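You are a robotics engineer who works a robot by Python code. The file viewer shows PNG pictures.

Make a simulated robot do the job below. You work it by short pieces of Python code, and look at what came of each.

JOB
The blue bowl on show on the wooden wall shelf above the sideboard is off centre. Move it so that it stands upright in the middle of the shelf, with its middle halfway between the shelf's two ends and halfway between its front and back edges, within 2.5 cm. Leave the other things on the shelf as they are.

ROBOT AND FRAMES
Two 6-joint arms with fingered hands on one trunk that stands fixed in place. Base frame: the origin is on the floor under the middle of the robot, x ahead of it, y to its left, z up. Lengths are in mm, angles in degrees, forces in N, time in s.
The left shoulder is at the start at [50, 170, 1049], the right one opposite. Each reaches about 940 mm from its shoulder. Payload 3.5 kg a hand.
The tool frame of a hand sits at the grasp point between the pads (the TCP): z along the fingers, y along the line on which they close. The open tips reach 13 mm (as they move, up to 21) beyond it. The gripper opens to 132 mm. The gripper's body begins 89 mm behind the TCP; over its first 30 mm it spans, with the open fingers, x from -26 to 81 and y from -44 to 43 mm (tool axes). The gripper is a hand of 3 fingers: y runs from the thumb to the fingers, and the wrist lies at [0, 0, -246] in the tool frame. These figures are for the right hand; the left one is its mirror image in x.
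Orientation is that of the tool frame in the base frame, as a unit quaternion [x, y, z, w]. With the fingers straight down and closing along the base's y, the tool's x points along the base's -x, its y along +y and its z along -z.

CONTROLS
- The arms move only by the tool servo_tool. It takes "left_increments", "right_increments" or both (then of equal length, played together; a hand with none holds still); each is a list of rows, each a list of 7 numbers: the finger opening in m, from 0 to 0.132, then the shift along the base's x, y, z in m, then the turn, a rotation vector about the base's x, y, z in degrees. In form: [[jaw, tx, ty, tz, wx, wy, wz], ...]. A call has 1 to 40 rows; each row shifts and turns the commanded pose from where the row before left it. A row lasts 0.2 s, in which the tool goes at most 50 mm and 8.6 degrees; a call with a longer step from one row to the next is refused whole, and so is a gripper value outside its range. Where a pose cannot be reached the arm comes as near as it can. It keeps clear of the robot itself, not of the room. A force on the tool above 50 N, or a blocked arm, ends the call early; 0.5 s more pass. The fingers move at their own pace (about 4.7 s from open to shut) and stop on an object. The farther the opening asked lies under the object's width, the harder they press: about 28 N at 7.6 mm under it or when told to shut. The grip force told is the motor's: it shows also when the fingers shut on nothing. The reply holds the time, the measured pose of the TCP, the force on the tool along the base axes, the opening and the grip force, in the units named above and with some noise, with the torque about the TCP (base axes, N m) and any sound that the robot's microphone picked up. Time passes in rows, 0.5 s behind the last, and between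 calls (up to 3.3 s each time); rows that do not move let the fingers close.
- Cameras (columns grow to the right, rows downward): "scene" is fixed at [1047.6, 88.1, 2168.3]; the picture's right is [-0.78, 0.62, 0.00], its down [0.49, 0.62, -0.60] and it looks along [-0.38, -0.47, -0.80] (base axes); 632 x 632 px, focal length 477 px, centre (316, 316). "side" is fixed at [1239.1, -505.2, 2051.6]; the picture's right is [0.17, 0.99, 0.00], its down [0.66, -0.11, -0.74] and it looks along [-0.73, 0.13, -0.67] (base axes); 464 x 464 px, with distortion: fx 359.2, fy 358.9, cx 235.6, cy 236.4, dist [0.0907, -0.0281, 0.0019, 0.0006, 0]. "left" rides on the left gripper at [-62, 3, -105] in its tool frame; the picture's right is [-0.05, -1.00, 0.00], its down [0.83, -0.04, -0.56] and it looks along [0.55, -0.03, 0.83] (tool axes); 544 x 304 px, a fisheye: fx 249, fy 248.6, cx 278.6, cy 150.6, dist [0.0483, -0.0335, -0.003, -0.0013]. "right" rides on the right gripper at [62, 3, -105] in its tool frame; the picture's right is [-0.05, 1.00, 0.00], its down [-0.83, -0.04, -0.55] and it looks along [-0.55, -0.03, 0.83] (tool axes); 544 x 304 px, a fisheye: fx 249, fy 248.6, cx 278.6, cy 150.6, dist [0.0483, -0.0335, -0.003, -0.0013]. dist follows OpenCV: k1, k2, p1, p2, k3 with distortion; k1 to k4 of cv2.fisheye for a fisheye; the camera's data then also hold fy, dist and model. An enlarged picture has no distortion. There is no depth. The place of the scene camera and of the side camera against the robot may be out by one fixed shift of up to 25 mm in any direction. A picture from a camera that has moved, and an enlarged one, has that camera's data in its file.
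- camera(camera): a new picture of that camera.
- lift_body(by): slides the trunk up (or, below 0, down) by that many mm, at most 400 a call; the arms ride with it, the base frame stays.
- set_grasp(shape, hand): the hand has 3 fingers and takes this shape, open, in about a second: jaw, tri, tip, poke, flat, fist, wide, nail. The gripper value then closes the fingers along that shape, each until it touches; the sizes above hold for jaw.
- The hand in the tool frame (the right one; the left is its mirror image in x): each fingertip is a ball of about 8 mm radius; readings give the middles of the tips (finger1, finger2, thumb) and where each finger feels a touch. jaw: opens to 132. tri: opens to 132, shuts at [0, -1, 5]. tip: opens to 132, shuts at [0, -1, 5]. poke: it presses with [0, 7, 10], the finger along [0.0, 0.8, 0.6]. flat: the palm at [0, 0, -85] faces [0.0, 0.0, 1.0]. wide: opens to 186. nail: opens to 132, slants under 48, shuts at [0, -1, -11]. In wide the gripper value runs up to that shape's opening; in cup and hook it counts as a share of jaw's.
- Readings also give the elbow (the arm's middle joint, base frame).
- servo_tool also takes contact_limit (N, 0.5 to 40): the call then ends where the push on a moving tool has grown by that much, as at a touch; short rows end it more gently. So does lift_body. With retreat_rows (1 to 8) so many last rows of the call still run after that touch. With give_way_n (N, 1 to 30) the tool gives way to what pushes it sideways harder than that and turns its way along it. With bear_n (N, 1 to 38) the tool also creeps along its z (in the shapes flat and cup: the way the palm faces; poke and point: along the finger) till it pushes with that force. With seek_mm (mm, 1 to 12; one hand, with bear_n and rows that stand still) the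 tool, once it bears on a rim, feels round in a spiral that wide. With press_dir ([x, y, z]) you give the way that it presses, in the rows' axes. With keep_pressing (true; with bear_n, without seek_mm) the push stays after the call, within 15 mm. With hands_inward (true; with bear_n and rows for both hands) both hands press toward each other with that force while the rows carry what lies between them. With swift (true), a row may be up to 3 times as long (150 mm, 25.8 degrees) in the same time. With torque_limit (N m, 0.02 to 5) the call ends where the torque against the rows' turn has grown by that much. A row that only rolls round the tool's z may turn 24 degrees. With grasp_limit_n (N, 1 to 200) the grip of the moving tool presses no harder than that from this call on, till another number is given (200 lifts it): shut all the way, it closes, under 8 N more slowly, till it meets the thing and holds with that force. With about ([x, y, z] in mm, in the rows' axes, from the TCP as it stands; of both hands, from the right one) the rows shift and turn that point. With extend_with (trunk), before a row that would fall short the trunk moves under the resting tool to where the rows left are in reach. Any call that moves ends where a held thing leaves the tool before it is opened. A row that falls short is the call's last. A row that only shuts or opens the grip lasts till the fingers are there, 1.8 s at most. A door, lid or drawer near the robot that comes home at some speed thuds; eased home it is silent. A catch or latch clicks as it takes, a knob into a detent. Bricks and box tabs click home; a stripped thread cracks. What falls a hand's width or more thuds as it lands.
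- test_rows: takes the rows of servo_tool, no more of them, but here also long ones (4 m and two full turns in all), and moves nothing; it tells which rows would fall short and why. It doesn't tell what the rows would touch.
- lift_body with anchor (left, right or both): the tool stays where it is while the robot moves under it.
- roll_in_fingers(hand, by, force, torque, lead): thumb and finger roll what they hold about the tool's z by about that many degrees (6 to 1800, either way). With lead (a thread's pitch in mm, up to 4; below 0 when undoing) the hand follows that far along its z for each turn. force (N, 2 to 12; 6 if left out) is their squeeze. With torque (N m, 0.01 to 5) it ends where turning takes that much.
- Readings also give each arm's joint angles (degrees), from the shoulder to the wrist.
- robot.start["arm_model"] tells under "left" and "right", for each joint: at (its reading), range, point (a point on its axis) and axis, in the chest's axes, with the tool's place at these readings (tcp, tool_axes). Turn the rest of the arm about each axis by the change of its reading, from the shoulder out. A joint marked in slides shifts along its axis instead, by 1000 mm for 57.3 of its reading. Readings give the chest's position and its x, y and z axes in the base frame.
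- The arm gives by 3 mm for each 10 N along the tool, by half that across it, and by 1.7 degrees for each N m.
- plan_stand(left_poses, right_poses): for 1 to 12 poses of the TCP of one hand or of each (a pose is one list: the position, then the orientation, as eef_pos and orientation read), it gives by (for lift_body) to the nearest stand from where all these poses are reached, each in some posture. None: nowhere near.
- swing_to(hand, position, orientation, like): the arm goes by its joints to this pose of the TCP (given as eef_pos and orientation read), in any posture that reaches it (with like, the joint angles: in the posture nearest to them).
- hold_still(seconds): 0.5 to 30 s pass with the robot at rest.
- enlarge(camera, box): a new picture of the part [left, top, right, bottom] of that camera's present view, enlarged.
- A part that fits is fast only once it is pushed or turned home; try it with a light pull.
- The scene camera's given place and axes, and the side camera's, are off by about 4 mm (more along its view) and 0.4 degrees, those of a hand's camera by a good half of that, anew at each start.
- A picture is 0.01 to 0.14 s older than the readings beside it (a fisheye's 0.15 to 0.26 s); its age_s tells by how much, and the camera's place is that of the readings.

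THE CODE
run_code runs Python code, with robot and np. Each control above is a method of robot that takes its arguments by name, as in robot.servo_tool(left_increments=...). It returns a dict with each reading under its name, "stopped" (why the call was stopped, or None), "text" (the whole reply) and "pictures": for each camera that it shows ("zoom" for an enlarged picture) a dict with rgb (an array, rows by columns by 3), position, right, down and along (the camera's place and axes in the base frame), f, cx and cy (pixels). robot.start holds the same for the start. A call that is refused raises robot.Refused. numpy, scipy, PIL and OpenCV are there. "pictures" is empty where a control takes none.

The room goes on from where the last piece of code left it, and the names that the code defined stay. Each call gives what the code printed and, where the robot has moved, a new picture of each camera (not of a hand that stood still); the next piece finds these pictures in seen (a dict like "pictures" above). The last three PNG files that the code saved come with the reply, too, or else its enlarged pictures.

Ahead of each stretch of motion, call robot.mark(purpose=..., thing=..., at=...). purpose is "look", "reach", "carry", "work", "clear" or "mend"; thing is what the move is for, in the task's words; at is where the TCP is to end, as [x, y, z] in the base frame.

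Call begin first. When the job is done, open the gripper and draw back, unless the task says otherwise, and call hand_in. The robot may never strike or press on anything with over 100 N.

Request:
begin()

```text
The code runs in /workdir/runs/start0.
clock: 0.0
left_eef_pos: [681.8, 171.2, 1085.9]
left_orientation: [0.0, 1.0, 0.0, 0.0]
left_ft_force: [-0.7, 0.8, 0.3]
left_ft_torque: [-0.04, -0.03, 0.02]
left_finger_gap: 131.9
left_grip_force: 0.0
left_shape: jaw
left_fingertips: [[-12.0, 74.7, 4.5], [12.2, 74.4, 5.0], [-0.4, -75.2, 4.4]]
left_joint angles: [0.0, 114.2, 0.0, 15.7, 0.0, -114.2, 90.0]
left_elbow: [591.3, 171.3, 1293.0]
right_eef_pos: [682.4, -170.4, 1079.3]
right_orientation: [0.0, 1.0, 0.0, 0.0]
right_ft_force: [0.6, 0.4, -0.2]
right_ft_torque: [0.03, 0.01, -0.03]
right_finger_gap: 131.8
right_grip_force: 0.1
right_shape: jaw
right_fingertips: [[11.2, 74.0, 4.7], [-11.6, 73.9, 5.1], [-0.3, -74.8, 4.1]]
right_joint angles: [0.0, 113.8, 0.0, 15.5, 0.0, -113.8, -90.0]
right_elbow: [591.5, -171.4, 1287.5]
trunk travel left (down, up): [-534.0, 176.0]
chest position: [1.9, -0.7, 1048.1]
chest axes: [[1.0, 0.0, -0.0004], [0.0, 1.0, 0.0], [0.0004, 0.0, 1.0]]
at 0 s; pictures: scene, right, left, side
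```

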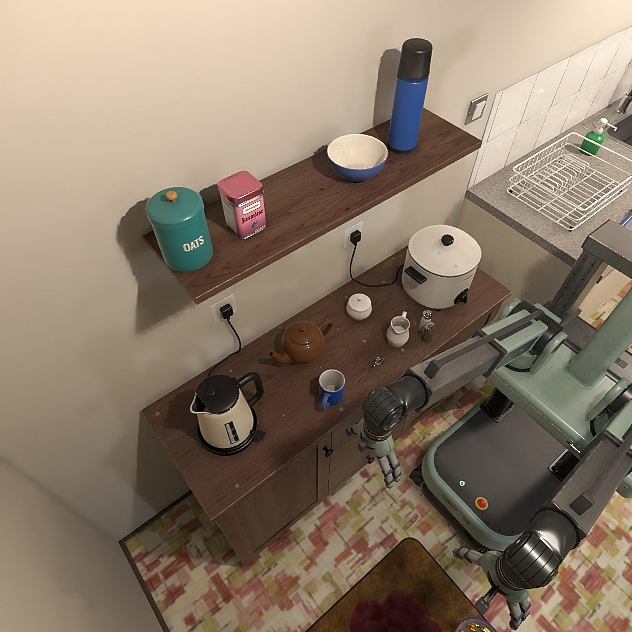

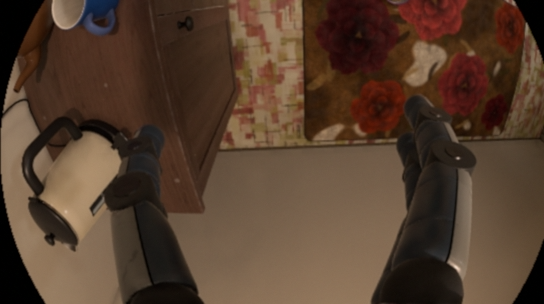

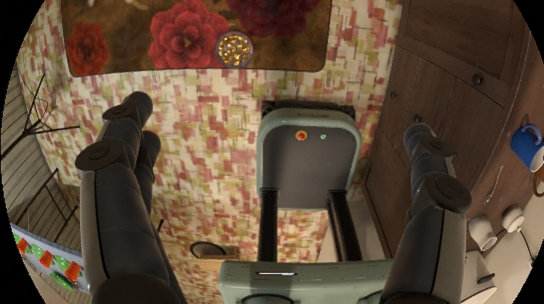

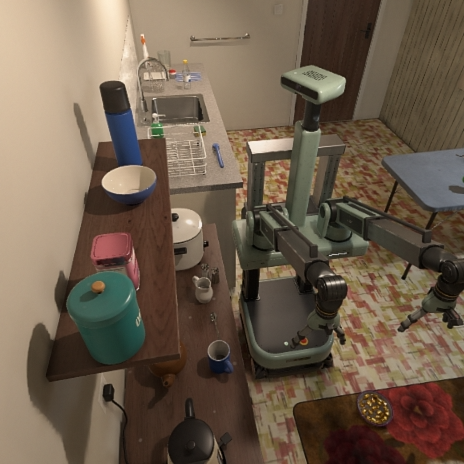

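```python
import json
from PIL import Image
s=robot.start
print(s.keys())
for k,p in s['pictures'].items():
    print(k,{a:(b if a!='rgb' else b.shape) for a,b in p.items()})
print(json.dumps(s['arm_model']))
for k in ['scene','side']:
    Image.fromarray(s['pictures'][k]['rgb']).resize((1264,1264),Image.LANCZOS).save(k+'_big.png')
```

```text
dict_keys(['stopped', 'text', 'clock', 'left_eef_pos', 'left_orientation', 'left_ft_force', 'left_ft_torque', 'left_finger_gap', 'left_grip_force', 'left_shape', 'left_fingertips', 'left_joint angles', 'left_elbow', 'right_eef_pos', 'right_orientation', 'right_ft_force', 'right_ft_torque', 'right_finger_gap', 'right_grip_force', 'right_shape', 'right_fingertips', 'right_joint angles', 'right_elbow', 'trunk travel left (down, up)', 'chest position', 'chest axes', 'pictures', 'arm_model'])
scene {'position': array([1047.6,   88.1, 2168.3]), 'right': array([-0.7835,  0.6214,  0.    ]), 'down': array([ 0.495 ,  0.6242, -0.6044]), 'along': array([-0.3756, -0.4736, -0.7967]), 'f': 477.4, 'cx': 316.0, 'cy': 316.0, 'age_s': 0.14, 'rgb': (632, 632, 3)}
right {'position': array([ 620.4, -166.7, 1184.1]), 'right': array([ 5.400e-02,  9.985e-01, -6.000e-04]), 'down': array([ 0.8289, -0.0446,  0.5577]), 'along': array([ 0.5568, -0.0306, -0.8301]), 'f': 249.0, 'cx': 278.6, 'cy': 150.6, 'fy': 248.6, 'dist': array([ 0.0483, -0.0335, -0.003 , -0.0013]), 'model': 'fisheye', 'age_s': 0.157, 'rgb': (304, 544, 3)}
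left {'position': array([ 742.4,  175.3, 1190.7]), 'right': array([ 5.320e-02, -9.986e-01, -3.000e-04]), 'down': array([-0.832 , -0.0446,  0.553 ]), 'along': array([-0.5523, -0.0292, -0.8331]), 'f': 249.0, 'cx': 278.6, 'cy': 150.6, 'fy': 248.6, 'dist': array([ 0.0483, -0.0335, -0.003 , -0.0013]), 'model': 'fisheye', 'age_s': 0.223, 'rgb': (304, 544, 3)}
side {'position': array([1239.1, -505.2, 2051.6]), 'right': array([0.1706, 0.9853, 0.    ]), 'down': array([ 0.6618, -0.1146, -0.7409]), 'along': array([-0.73  ,  0.1264, -0.6717]), 'f': 359.2, 'cx': 235.6, 'cy': 236.4, 'fy': 358.9, 'dist': array([ 0.0907, -0.0281,  0.0019,  0.0006,  0.    ]), 'model': 'radial', 'age_s': 0.109, 'rgb': (464, 464, 3)}
{"left": {"at": [-0.02, 114.23, 0.01, 15.66, -0.05, -114.2, 90.02], "range": [[-107.0, 107.0], [38.0, 138.0], [0.0, 0.0], [0.0, 16.0], [-164.0, 164.0], [-115.0, 115.0], [-172.0, 172.0]], "point": [[49.6, 170.0, -129.3], [49.6, 170.0, 0.7], [323.1, 169.9, 124.0], [590.6, 169.8, 244.5], [590.6, 169.8, 244.5], [681.8, 169.8, 285.6], [681.8, 169.9, 220.6]], "axis": [[-0.0004, 0.0, 1.0], [-0.0003, -1.0, 0.0], [0.0, 0.0, 0.0], [0.9117, -0.0003, 0.4108], [-0.9117, 0.0003, -0.4108], [0.0, -1.0, -0.0007], [-0.0009, -0.0007, 1.0]], "slides": [false, false, false, true, false, false, false], "tcp": [682.0, 170.0, 39.2], "tool_axes": [[-1.0, -0.0004, -0.0009], [-0.0004, 1.0, 0.0007], [0.0009, 0.0007, -1.0]]}, "right": {"at": [0.0, 113.76, 0.0, 15.5, 0.0, -113.76, -90.0], "range": [[-107.0, 107.0], [38.0, 138.0], [0.0, 0.0], [0.0, 16.0], [-164.0, 164.0], [-115.0, 115.0], [-172.0, 172.0]], "point": [[49.6, -170.0, -129.3], [49.6, -170.0, 0.7], [324.1, -170.0, 121.7], [589.9, -170.0, 238.8], [589.9, -170.0, 238.8], [681.4, -170.0, 279.1], [681.5, -170.0, 214.1]], "axis": [[0.0004, 0.0, -1.0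], [0.0, -1.0, 0.0], [0.0, 0.0, 0.0], [0.9151, 0.0, 0.4032], [0.9151, 0.0, 0.4032], [0.0, -1.0, 0.0001], [0.0003, -0.0001, -1.0]], "slides": [false, false, false, true, false, false, false], "tcp": [681.5, -170.0, 32.8], "tool_axes": [[-1.0, 0.0001, -0.0003], [0.0001, 1.0, -0.0001], [0.0003, -0.0001, -1.0]]}}
at 0 s; pictures: scene_big.png, side_big.png
```

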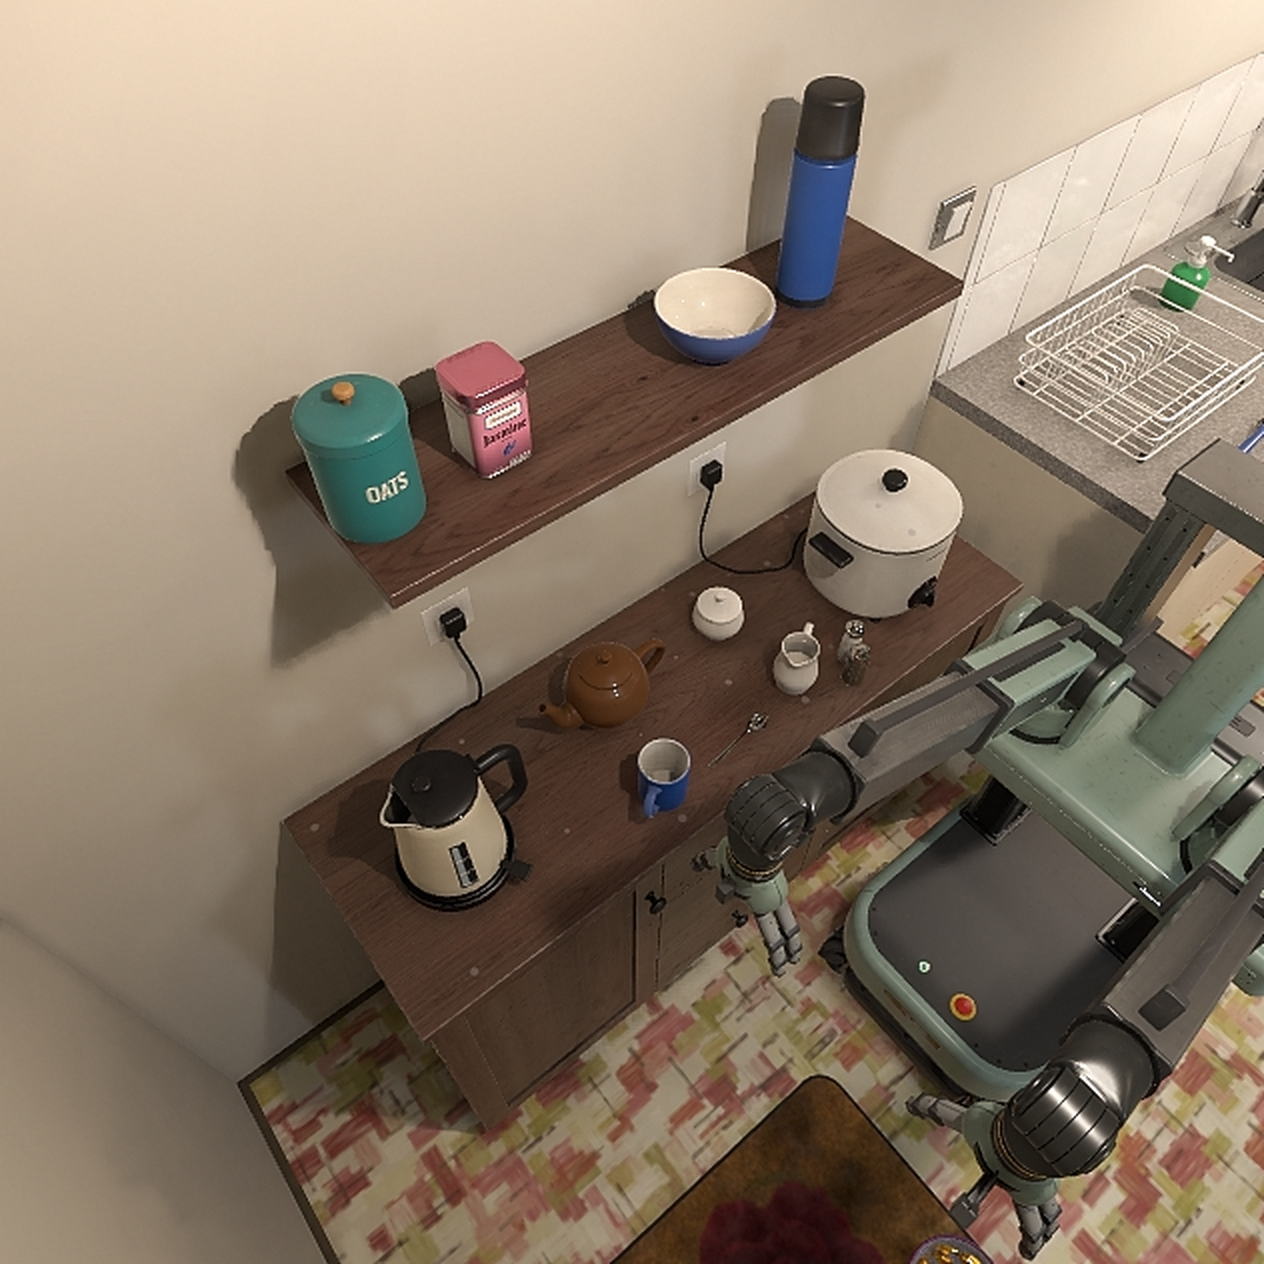

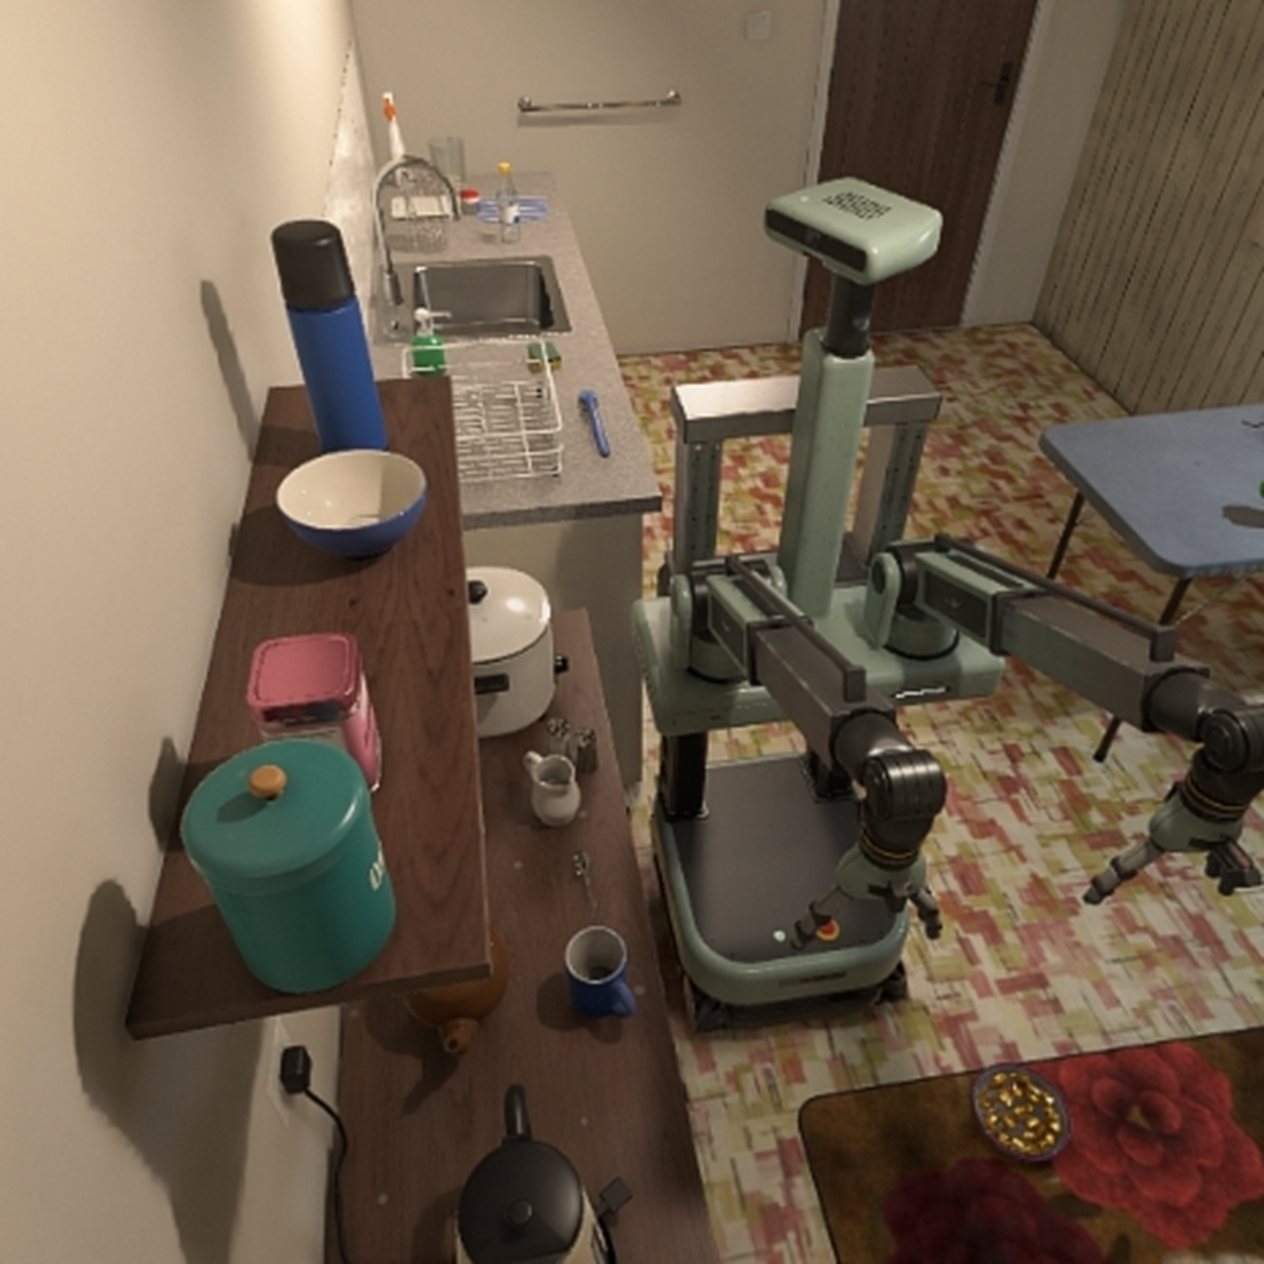

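```python
Z={}
def zoom(name,cam,box):
    r=robot.enlarge(camera=cam,box=box)
    p=r['pictures']['zoom']; Z[name]=p
    print(name,{a:(b if a!='rgb' else b.shape) for a,b in p.items()})
    Image.fromarray(p['rgb']).save(name+'.png')
    return p
zoom('sc_bowl','scene',[305,105,411,211])
zoom('sc_far','scene',[390,80,496,186])
zoom('sc_near','scene',[125,210,231,316])
```

```text
sc_bowl {'position': array([1047.6,   88.1, 2168.3]), 'right': array([-0.7835,  0.6214,  0.    ]), 'down': array([ 0.495 ,  0.6242, -0.6044]), 'along': array([-0.3756, -0.4736, -0.7967]), 'f': 2846.6, 'cx': 65.6, 'cy': 1258.0, 'age_s': 0.14, 'rgb': (632, 632, 3)}
sc_far {'position': array([1047.6,   88.1, 2168.3]), 'right': array([-0.7835,  0.6214,  0.    ]), 'down': array([ 0.495 ,  0.6242, -0.6044]), 'along': array([-0.3756, -0.4736, -0.7967]), 'f': 2846.6, 'cx': -441.2, 'cy': 1407.1, 'age_s': 0.14, 'rgb': (632, 632, 3)}
sc_near {'position': array([1047.6,   88.1, 2168.3]), 'right': array([-0.7835,  0.6214,  0.    ]), 'down': array([ 0.495 ,  0.6242, -0.6044]), 'along': array([-0.3756, -0.4736, -0.7967]), 'f': 2846.6, 'cx': 1138.8, 'cy': 632.0, 'age_s': 0.14, 'rgb': (632, 632, 3)}
at 0 s; pictures: sc_bowl.png, sc_far.png, sc_near.png
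```

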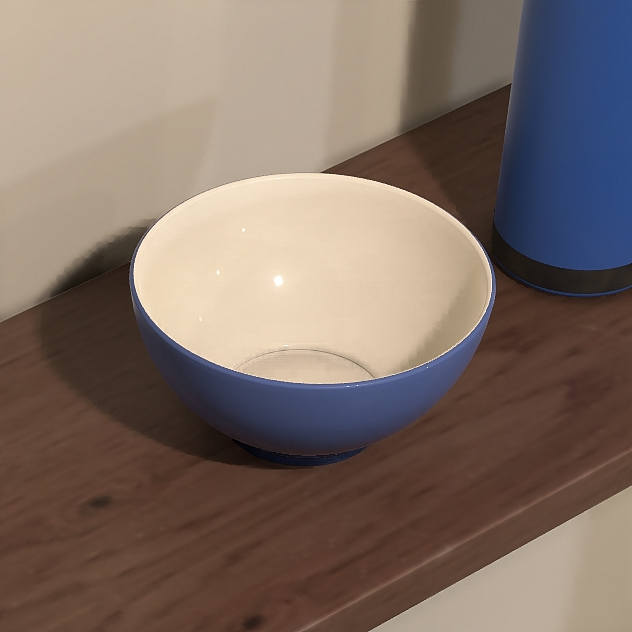

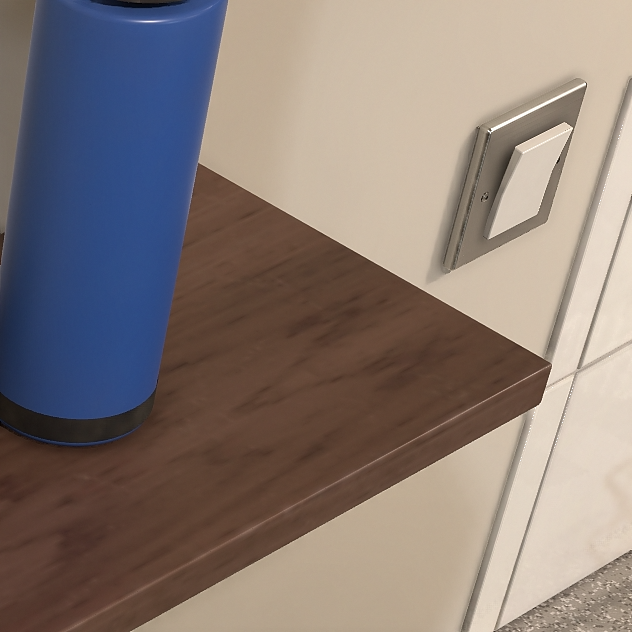

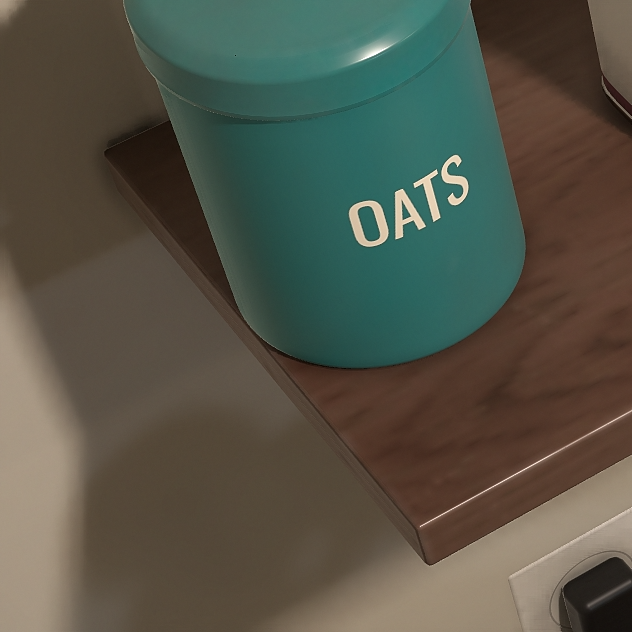

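```python
zoom('sd_bowl','side',[88,130,178,220])
zoom('sd_near','side',[40,265,190,415])
zoom('sd_hand','side',[275,260,375,360])
```

```text
sd_bowl {'position': array([1239.1, -505.2, 2051.6]), 'right': array([0.1706, 0.9853, 0.    ]), 'down': array([ 0.6618, -0.1146, -0.7409]), 'along': array([-0.73  ,  0.1264, -0.6717]), 'f': 1864.5, 'cx': 758.1, 'cy': 548.5, 'age_s': 0.109, 'rgb': (464, 464, 3)}
sd_near {'position': array([1239.1, -505.2, 2051.6]), 'right': array([0.1706, 0.9853, 0.    ]), 'down': array([ 0.6618, -0.1146, -0.7409]), 'along': array([-0.73  ,  0.1264, -0.6717]), 'f': 1135.2, 'cx': 604.6, 'cy': -88.0, 'age_s': 0.109, 'rgb': (464, 464, 3)}
sd_hand {'position': array([1239.1, -505.2, 2051.6]), 'right': array([0.1706, 0.9853, 0.    ]), 'down': array([ 0.6618, -0.1146, -0.7409]), 'along': array([-0.73  ,  0.1264, -0.6717]), 'f': 1685.4, 'cx': -181.9, 'cy': -108.8, 'age_s': 0.109, 'rgb': (464, 464, 3)}
at 0 s; pictures: sd_bowl.png, sd_near.png, sd_hand.png
```

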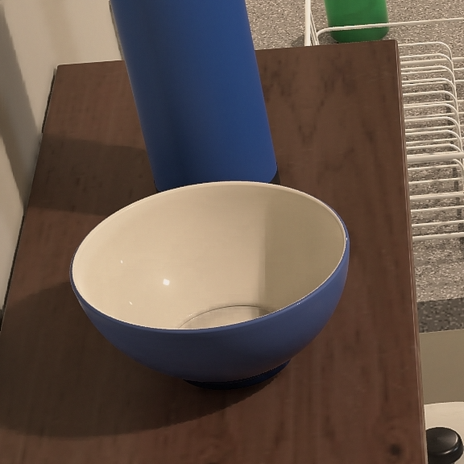

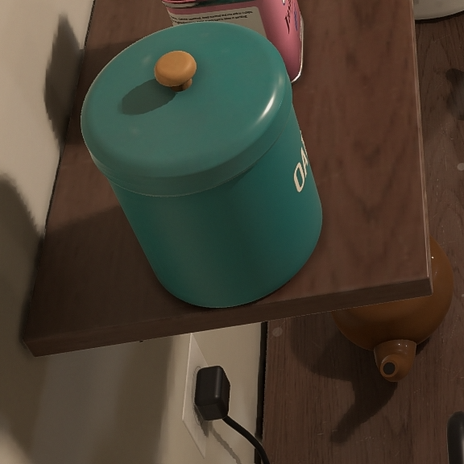

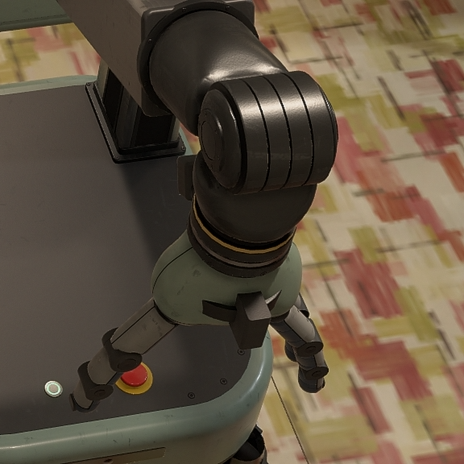

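```python
import cv2
from scipy.spatial.transform import Rotation as R
from scipy.optimize import least_squares
def axes(p):
    M=np.array([p['right'],p['down'],p['along']],float)
    U,_,Vt=np.linalg.svd(M); return U@Vt
def ray(p,u,v):
    fy=p.get('fy',p['f'])
    if 'dist' in p:
        K=np.array([[p['f'],0,p['cx']],[0,fy,p['cy']],[0,0,1.]])
        pt=np.array([[[u,v]]],float)
        if p['model']=='fisheye': x,y=cv2.fisheye.undistortPoints(pt,K,np.array(p['dist'],float))[0,0]
        else: x,y=cv2.undistortPoints(pt,K,np.array(p['dist'],float))[0,0]
    else: x,y=(u-p['cx'])/p['f'],(v-p['cy'])/fy
    d=axes(p).T@np.array([x,y,1]); return np.array(p['position'],float),d/np.linalg.norm(d)
def proj(p,X):
    X=np.atleast_2d(np.array(X,float)); c=(X-p['position'])@axes(p).T
    fy=p.get('fy',p['f'])
    if 'dist' in p and p['model']=='fisheye':
        r=np.hypot(c[:,0],c[:,1]); th=np.arctan2(r,c[:,2]); k=p['dist']
        td=th*(1+k[0]*th**2+k[1]*th**4+k[2]*th**6+k[3]*th**8)
        x=c[:,0]/r*td; y=c[:,1]/r*td
    else:
        x=c[:,0]/c[:,2]; y=c[:,1]/c[:,2]
        if 'dist' in p:
            k1,k2,p1,p2,k3=p['dist']; r2=x*x+y*y; g=1+k1*r2+k2*r2**2+k3*r2**3
            x,y=x*g+2*p1*x*y+p2*(r2+2*x*x), y*g+p1*(r2+2*y*y)+2*p2*x*y
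    return np.c_[x*p['f']+p['cx'],y*fy+p['cy']]
def tri(*rays):
    A=np.zeros((3,3));b=np.zeros(3)
    for o,d in rays:
        M=np.eye(3)-np.outer(d,d);A+=M;b+=M@o
    X=np.linalg.solve(A,b)
    return X.round(1),[round(float(np.linalg.norm(np.cross(X-o,d))),1) for o,d in rays]
def onz(r,z):
    o,d=r; return o+d*(z-o[2])/d[2]
print('far front',tri(ray(Z['sc_far'],550,365),ray(Z['sd_bowl'],395,40)))
print('near front',tri(ray(Z['sc_near'],418,527),ray(Z['sd_near'],429,278)))
print('near front bottom',tri(ray(Z['sc_near'],428,566),ray(Z['sd_near'],433,294)))
print('near back',tri(ray(Z['sc_near'],104,151),ray(Z['sd_near'],22,340)))
zoom('sc_rh','scene',[330,385,436,491])
zoom('sc_lh','scene',[450,526,556,632])
zoom('sd_lh','side',[384,265,464,345])
```

```text
far front (array([ -44.8, -551.5, 1411.7]), [0.9, 0.9])
near front (array([ 857.4, -549.6, 1412.6]), [0.6, 0.6])
near front bottom (array([ 858. , -548.9, 1393.2]), [0.0, 0.0])
near back (array([ 857.2, -789.3, 1411.6]), [0.4, 0.4])
sc_rh {'position': array([1047.6,   88.1, 2168.3]), 'right': array([-0.7835,  0.6214,  0.    ]), 'down': array([ 0.495 ,  0.6242, -0.6044]), 'along': array([-0.3756, -0.4736, -0.7967]), 'f': 2846.6, 'cx': -83.5, 'cy': -411.4, 'age_s': 0.14, 'rgb': (632, 632, 3)}
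sc_lh {'position': array([1047.6,   88.1, 2168.3]), 'right': array([-0.7835,  0.6214,  0.    ]), 'down': array([ 0.495 ,  0.6242, -0.6044]), 'along': array([-0.3756, -0.4736, -0.7967]), 'f': 2846.6, 'cx': -798.9, 'cy': -1252.1, 'age_s': 0.14, 'rgb': (632, 632, 3)}
sd_lh {'position': array([1239.1, -505.2, 2051.6]), 'right': array([0.1706, 0.9853, 0.    ]), 'down': array([ 0.6618, -0.1146, -0.7409]), 'along': array([-0.73  ,  0.1264, -0.6717]), 'f': 2118.2, 'cx': -848.3, 'cy': -162.2, 'age_s': 0.109, 'rgb': (464, 464, 3)}
at 0 s; pictures: sc_rh.png, sc_lh.png, sd_lh.png
```

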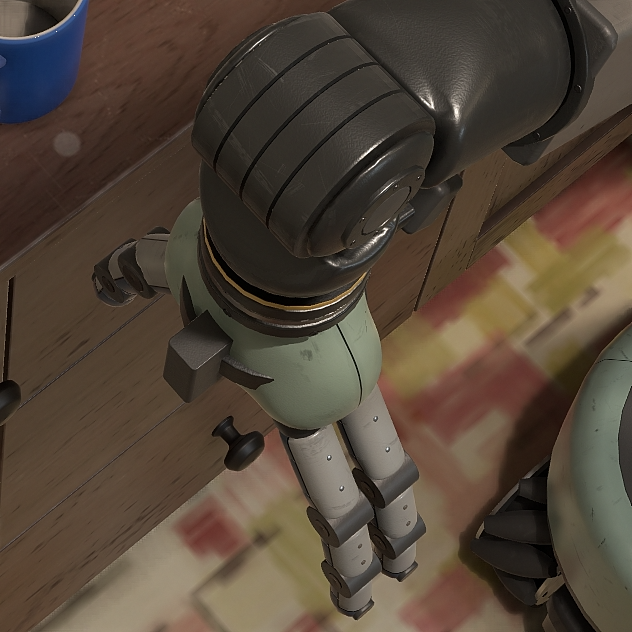

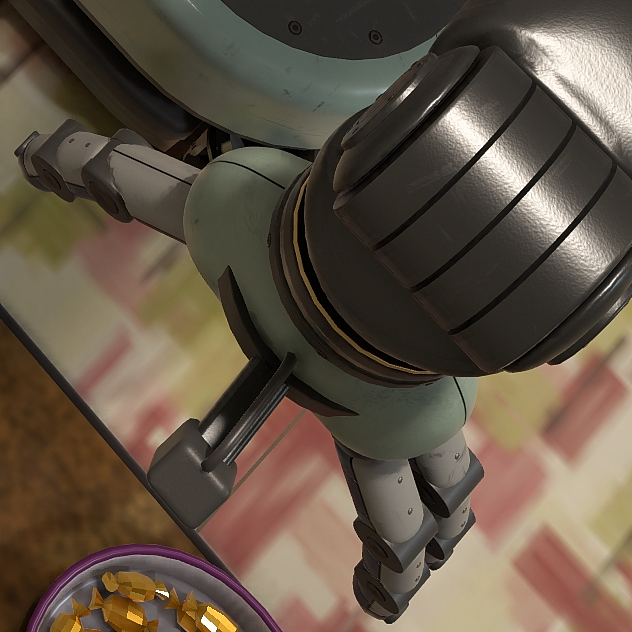

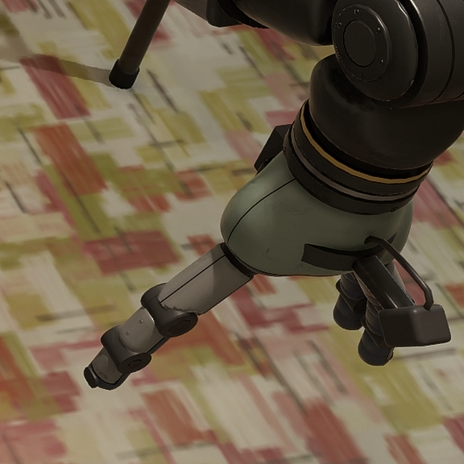

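```python
def tips(r,h):
    Rm=R.from_quat(r[h+'_orientation']).as_matrix()
    return np.array(r[h+'_eef_pos'])+np.array(r[h+'_fingertips'])@Rm.T
def overlay(p,pts,name=None,rad=None,scale=1.5):
    im=cv2.resize(p['rgb'],None,fx=scale,fy=scale,interpolation=cv2.INTER_CUBIC)
    im=(255*(im/255.)**0.7).astype(np.uint8)
    for X,(u,v) in zip(pts,proj(p,pts)):
        rr=2 if rad is None else int(rad*p['f']/((X-p['position'])@p['along'])*scale)
        cv2.circle(im,(int(round(u*scale)),int(round(v*scale))),rr,(0,255,0),1)
    if name: Image.fromarray(im).save(name)
    return im
overlay(Z['sc_rh'],tips(s,'right'),'o1.png',8)
overlay(Z['sc_lh'],tips(s,'left'),'o2.png',8)
a=overlay(Z['sd_hand'],tips(s,'right'),None,8);b=overlay(Z['sd_lh'],tips(s,'left'),None,8)
Image.fromarray(np.hstack([a,b])).save('o3.png')
print(tips(s,'right'),tips(s,'left'))
```

```text
[[ 671.2  -96.4 1074.6]
 [ 694.   -96.5 1074.2]
 [ 682.7 -245.2 1075.2]] [[ 693.8  245.9 1081.4]
 [ 669.6  245.6 1080.9]
 [ 682.2   96.  1081.5]]
at 0 s; pictures: o1.png, o2.png, o3.png
```

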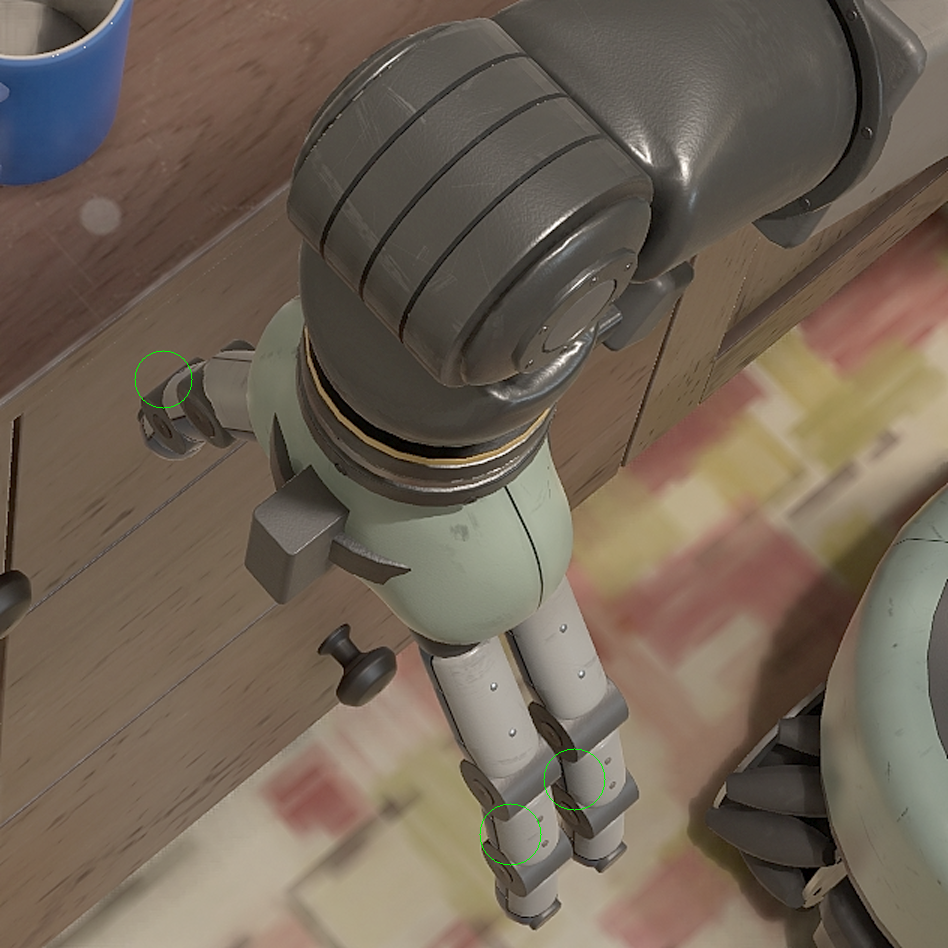

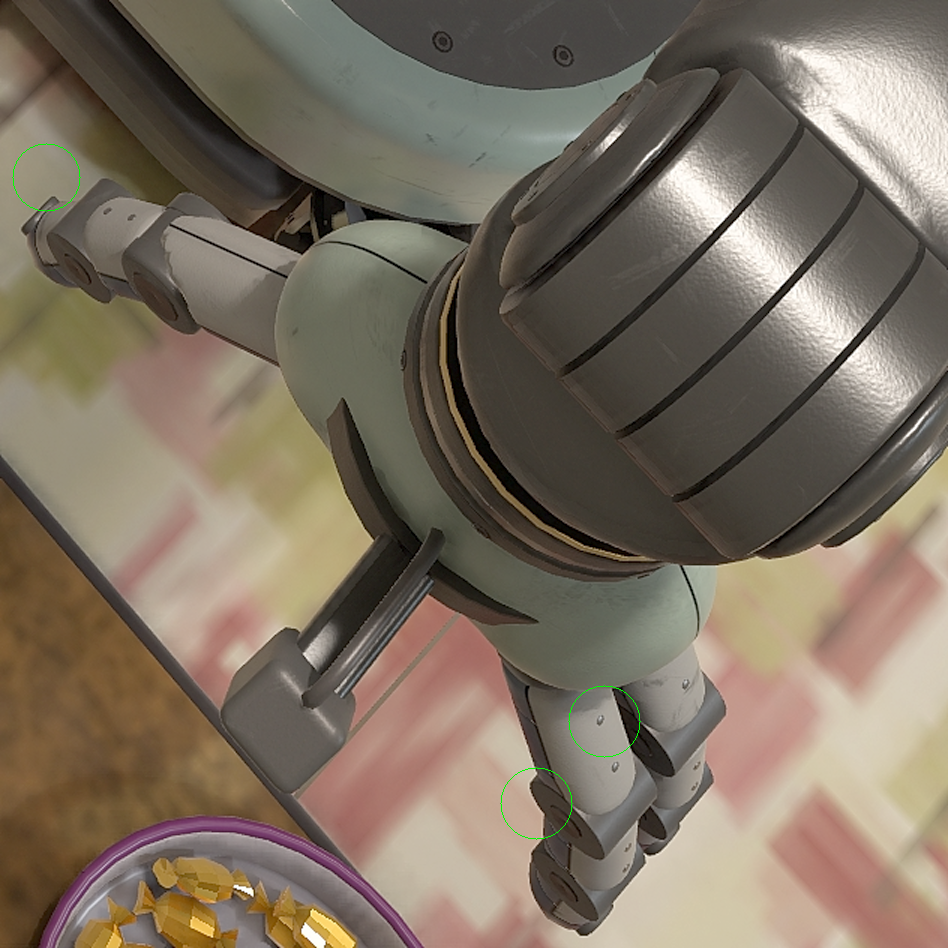

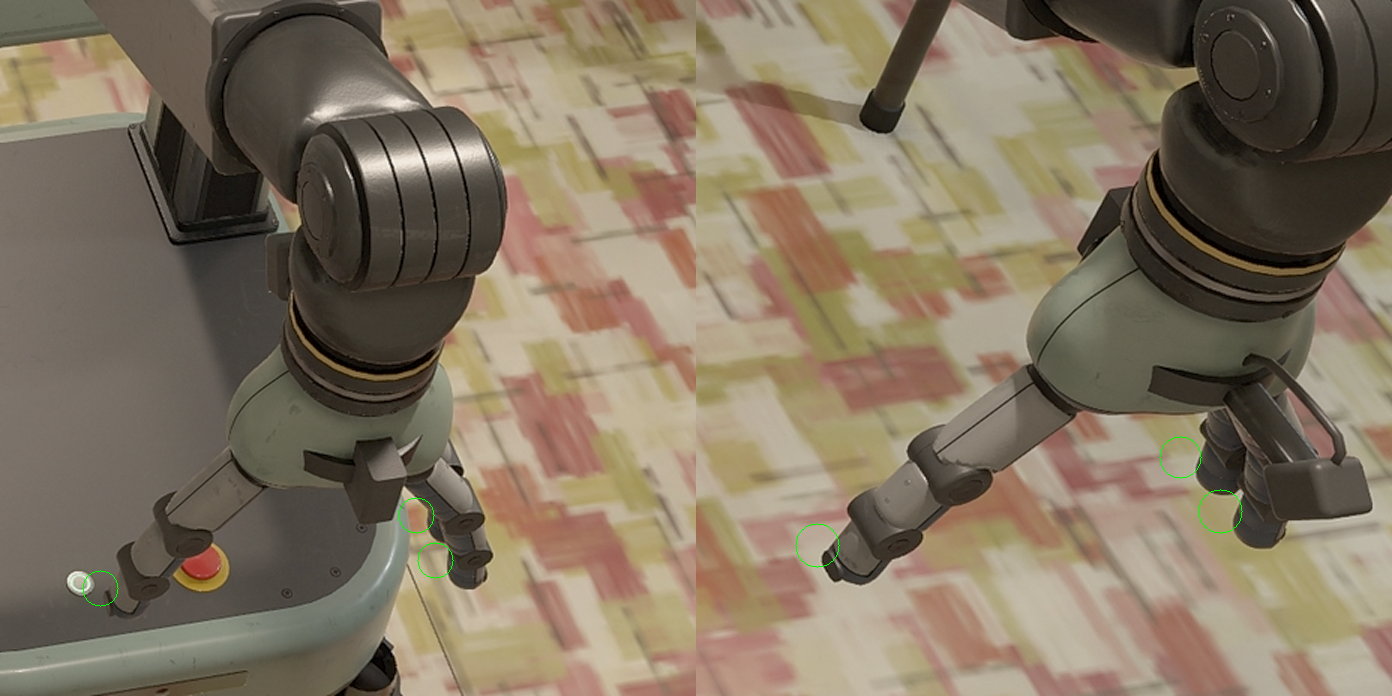

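```python
tr,tl=tips(s,'right'),tips(s,'left')
obs=[('sc_rh',tr[2],(170,432)),('sc_rh',tr[1],(526,897)),('sc_rh',tr[0],(594,842)),
('sc_lh',tl[2],(65,238)),('sc_lh',tl[0],(568,888)),
('sd_hand',tr[2],(125,602)),('sd_hand',tr[1],(467,572)),('sd_hand',tr[0],(449,527)),
('sd_lh',tl[2],(158,562)),('sd_lh',tl[0],(563,527)),('sd_lh',tl[1],(524,472))]
f=lambda d:np.concatenate([proj(Z[n],X+d)[0]-np.array(uv)/1.5 for n,X,uv in obs])
o=least_squares(f,np.zeros(3));print(o.x,o.fun.reshape(-1,2).round(1))
print(tri(ray(Z['sc_rh'],170/1.5,432/1.5),ray(Z['sd_hand'],125/1.5,602/1.5)),tr[2])
print(tri(ray(Z['sc_rh'],526/1.5,897/1.5),ray(Z['sd_hand'],467/1.5,572/1.5)),tr[1])
print(tri(ray(Z['sc_rh'],594/1.5,842/1.5),ray(Z['sd_hand'],449/1.5,527/1.5)),tr[0])
print(tri(ray(Z['sc_lh'],65/1.5,238/1.5),ray(Z['sd_lh'],158/1.5,562/1.5)),tl[2])
print(tri(ray(Z['sc_lh'],568/1.5,888/1.5),ray(Z['sd_lh'],563/1.5,527/1.5)),tl[0])
OFF=o.x
# rim
def rimpts(p,seed):
    im=p['rgb'].astype(int)
    return im
rim_sc=[(134,268),(150,230),(200,195),(250,178),(305,173),(350,177),(400,190),(450,215),(483,250),(492,285),(480,321),(440,355),(400,372),(350,382),(300,383),(250,377),(200,358),(160,327),(140,297)]
rim_sd=[(72,270),(85,237),(120,210),(160,192),(200,183),(240,181),(280,186),(320,202),(342,224),(346,243),(335,274),(300,301),(260,319),(220,327),(180,329),(140,326),(100,313),(78,291)]
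def fitrim(sets,x0):
    def res(x):
        out=[]
        for p,pts in sets:
            for u,v in pts:
                X=onz(ray(p,u,v),x[2]); out.append(np.hypot(X[0]-x[0],X[1]-x[1])-x[3])
        return out
    o=least_squares(res,x0);return o.x,np.std(o.fun)
print(fitrim([(Z['sc_bowl'],rim_sc),(Z['sd_bowl'],rim_sd)],[250,-670,1480,70]))
```

```text
[ 6.30164663 13.0951654  -3.53217779] [[ 4.4  1.1]
 [-0.3 -1.8]
 [-2.3 -2.5]
 [ 1.2  5.6]
 [-4.4 -3.6]
 [ 4.7 -0.9]
 [ 0.3  0.5]
 [-0.6  0.2]
 [ 1.9 -1.4]
 [ 0.2 -0.5]
 [-0.7 -0.2]]
(array([ 688.7, -234.5, 1069.6]), [0.7, 0.7]) [ 682.7 -245.2 1075.2]
(array([ 700.1,  -83.1, 1070.1]), [0.4, 0.4]) [ 694.   -96.5 1074.2]
(array([ 677. ,  -82.3, 1070. ]), [0.2, 0.2]) [ 671.2  -96.4 1074.6]
(array([ 688. ,  107.9, 1077.4]), [0.7, 0.7]) [ 682.2   96.  1081.5]
(array([ 698.8,  260.9, 1075. ]), [0.0, 0.0]) [ 693.8  245.9 1081.4]
(array([ 330.18085015, -653.30937719, 1482.74327516,   73.60163262]), np.float64(1.0646711000323779))
at 0 s; pictures: none, as the robot has not moved
```

```python
print('far back',onz(ray(Z['sd_bowl'],57,65),1412))
zoom('sc_all','scene',[130,20,490,380])
zoom('sd_all','side',[0,70,320,390])
def circ(c,r,n=48):
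    t=np.linspace(0,2*np.pi,n,endpoint=False);return np.c_[c[0]+r*np.cos(t),c[1]+r*np.sin(t),np.full(n,c[2])]
Cm=np.array([406.3,-670.3,1412])
pts=np.vstack([circ([330.2,-653.3,1482.7],74.5),circ([330.2,-653.3,1412],31),[Cm],circ(Cm,25),[[-44.8,-551.5,1412],[-44.8,-791,1412],[857.4,-549.6,1412],[857.2,-789.3,1412]]])
overlay(Z['sc_all'],pts,'o1.png',scale=2)
overlay(Z['sd_all'],pts,'o2.png',scale=2)
a=overlay(Z['sc_bowl'],pts,None,scale=1.2);b=overlay(Z['sd_bowl'],pts,None,scale=758/464)
Image.fromarray(np.hstack([a,b])).save('o3.png')
```

```text
far back [ -49.03814147 -791.16119102 1412.        ]
sc_all {'position': array([1047.6,   88.1, 2168.3]), 'right': array([-0.7835,  0.6214,  0.    ]), 'down': array([ 0.495 ,  0.6242, -0.6044]), 'along': array([-0.3756, -0.4736, -0.7967]), 'f': 838.2, 'cx': 326.5, 'cy': 519.6, 'age_s': 0.14, 'rgb': (632, 632, 3)}
sd_all {'position': array([1239.1, -505.2, 2051.6]), 'right': array([0.1706, 0.9853, 0.    ]), 'down': array([ 0.6618, -0.1146, -0.7409]), 'along': array([-0.73  ,  0.1264, -0.6717]), 'f': 530.5, 'cx': 338.6, 'cy': 241.5, 'age_s': 0.109, 'rgb': (464, 464, 3)}
at 0 s; pictures: o1.png, o2.png, o3.png
```

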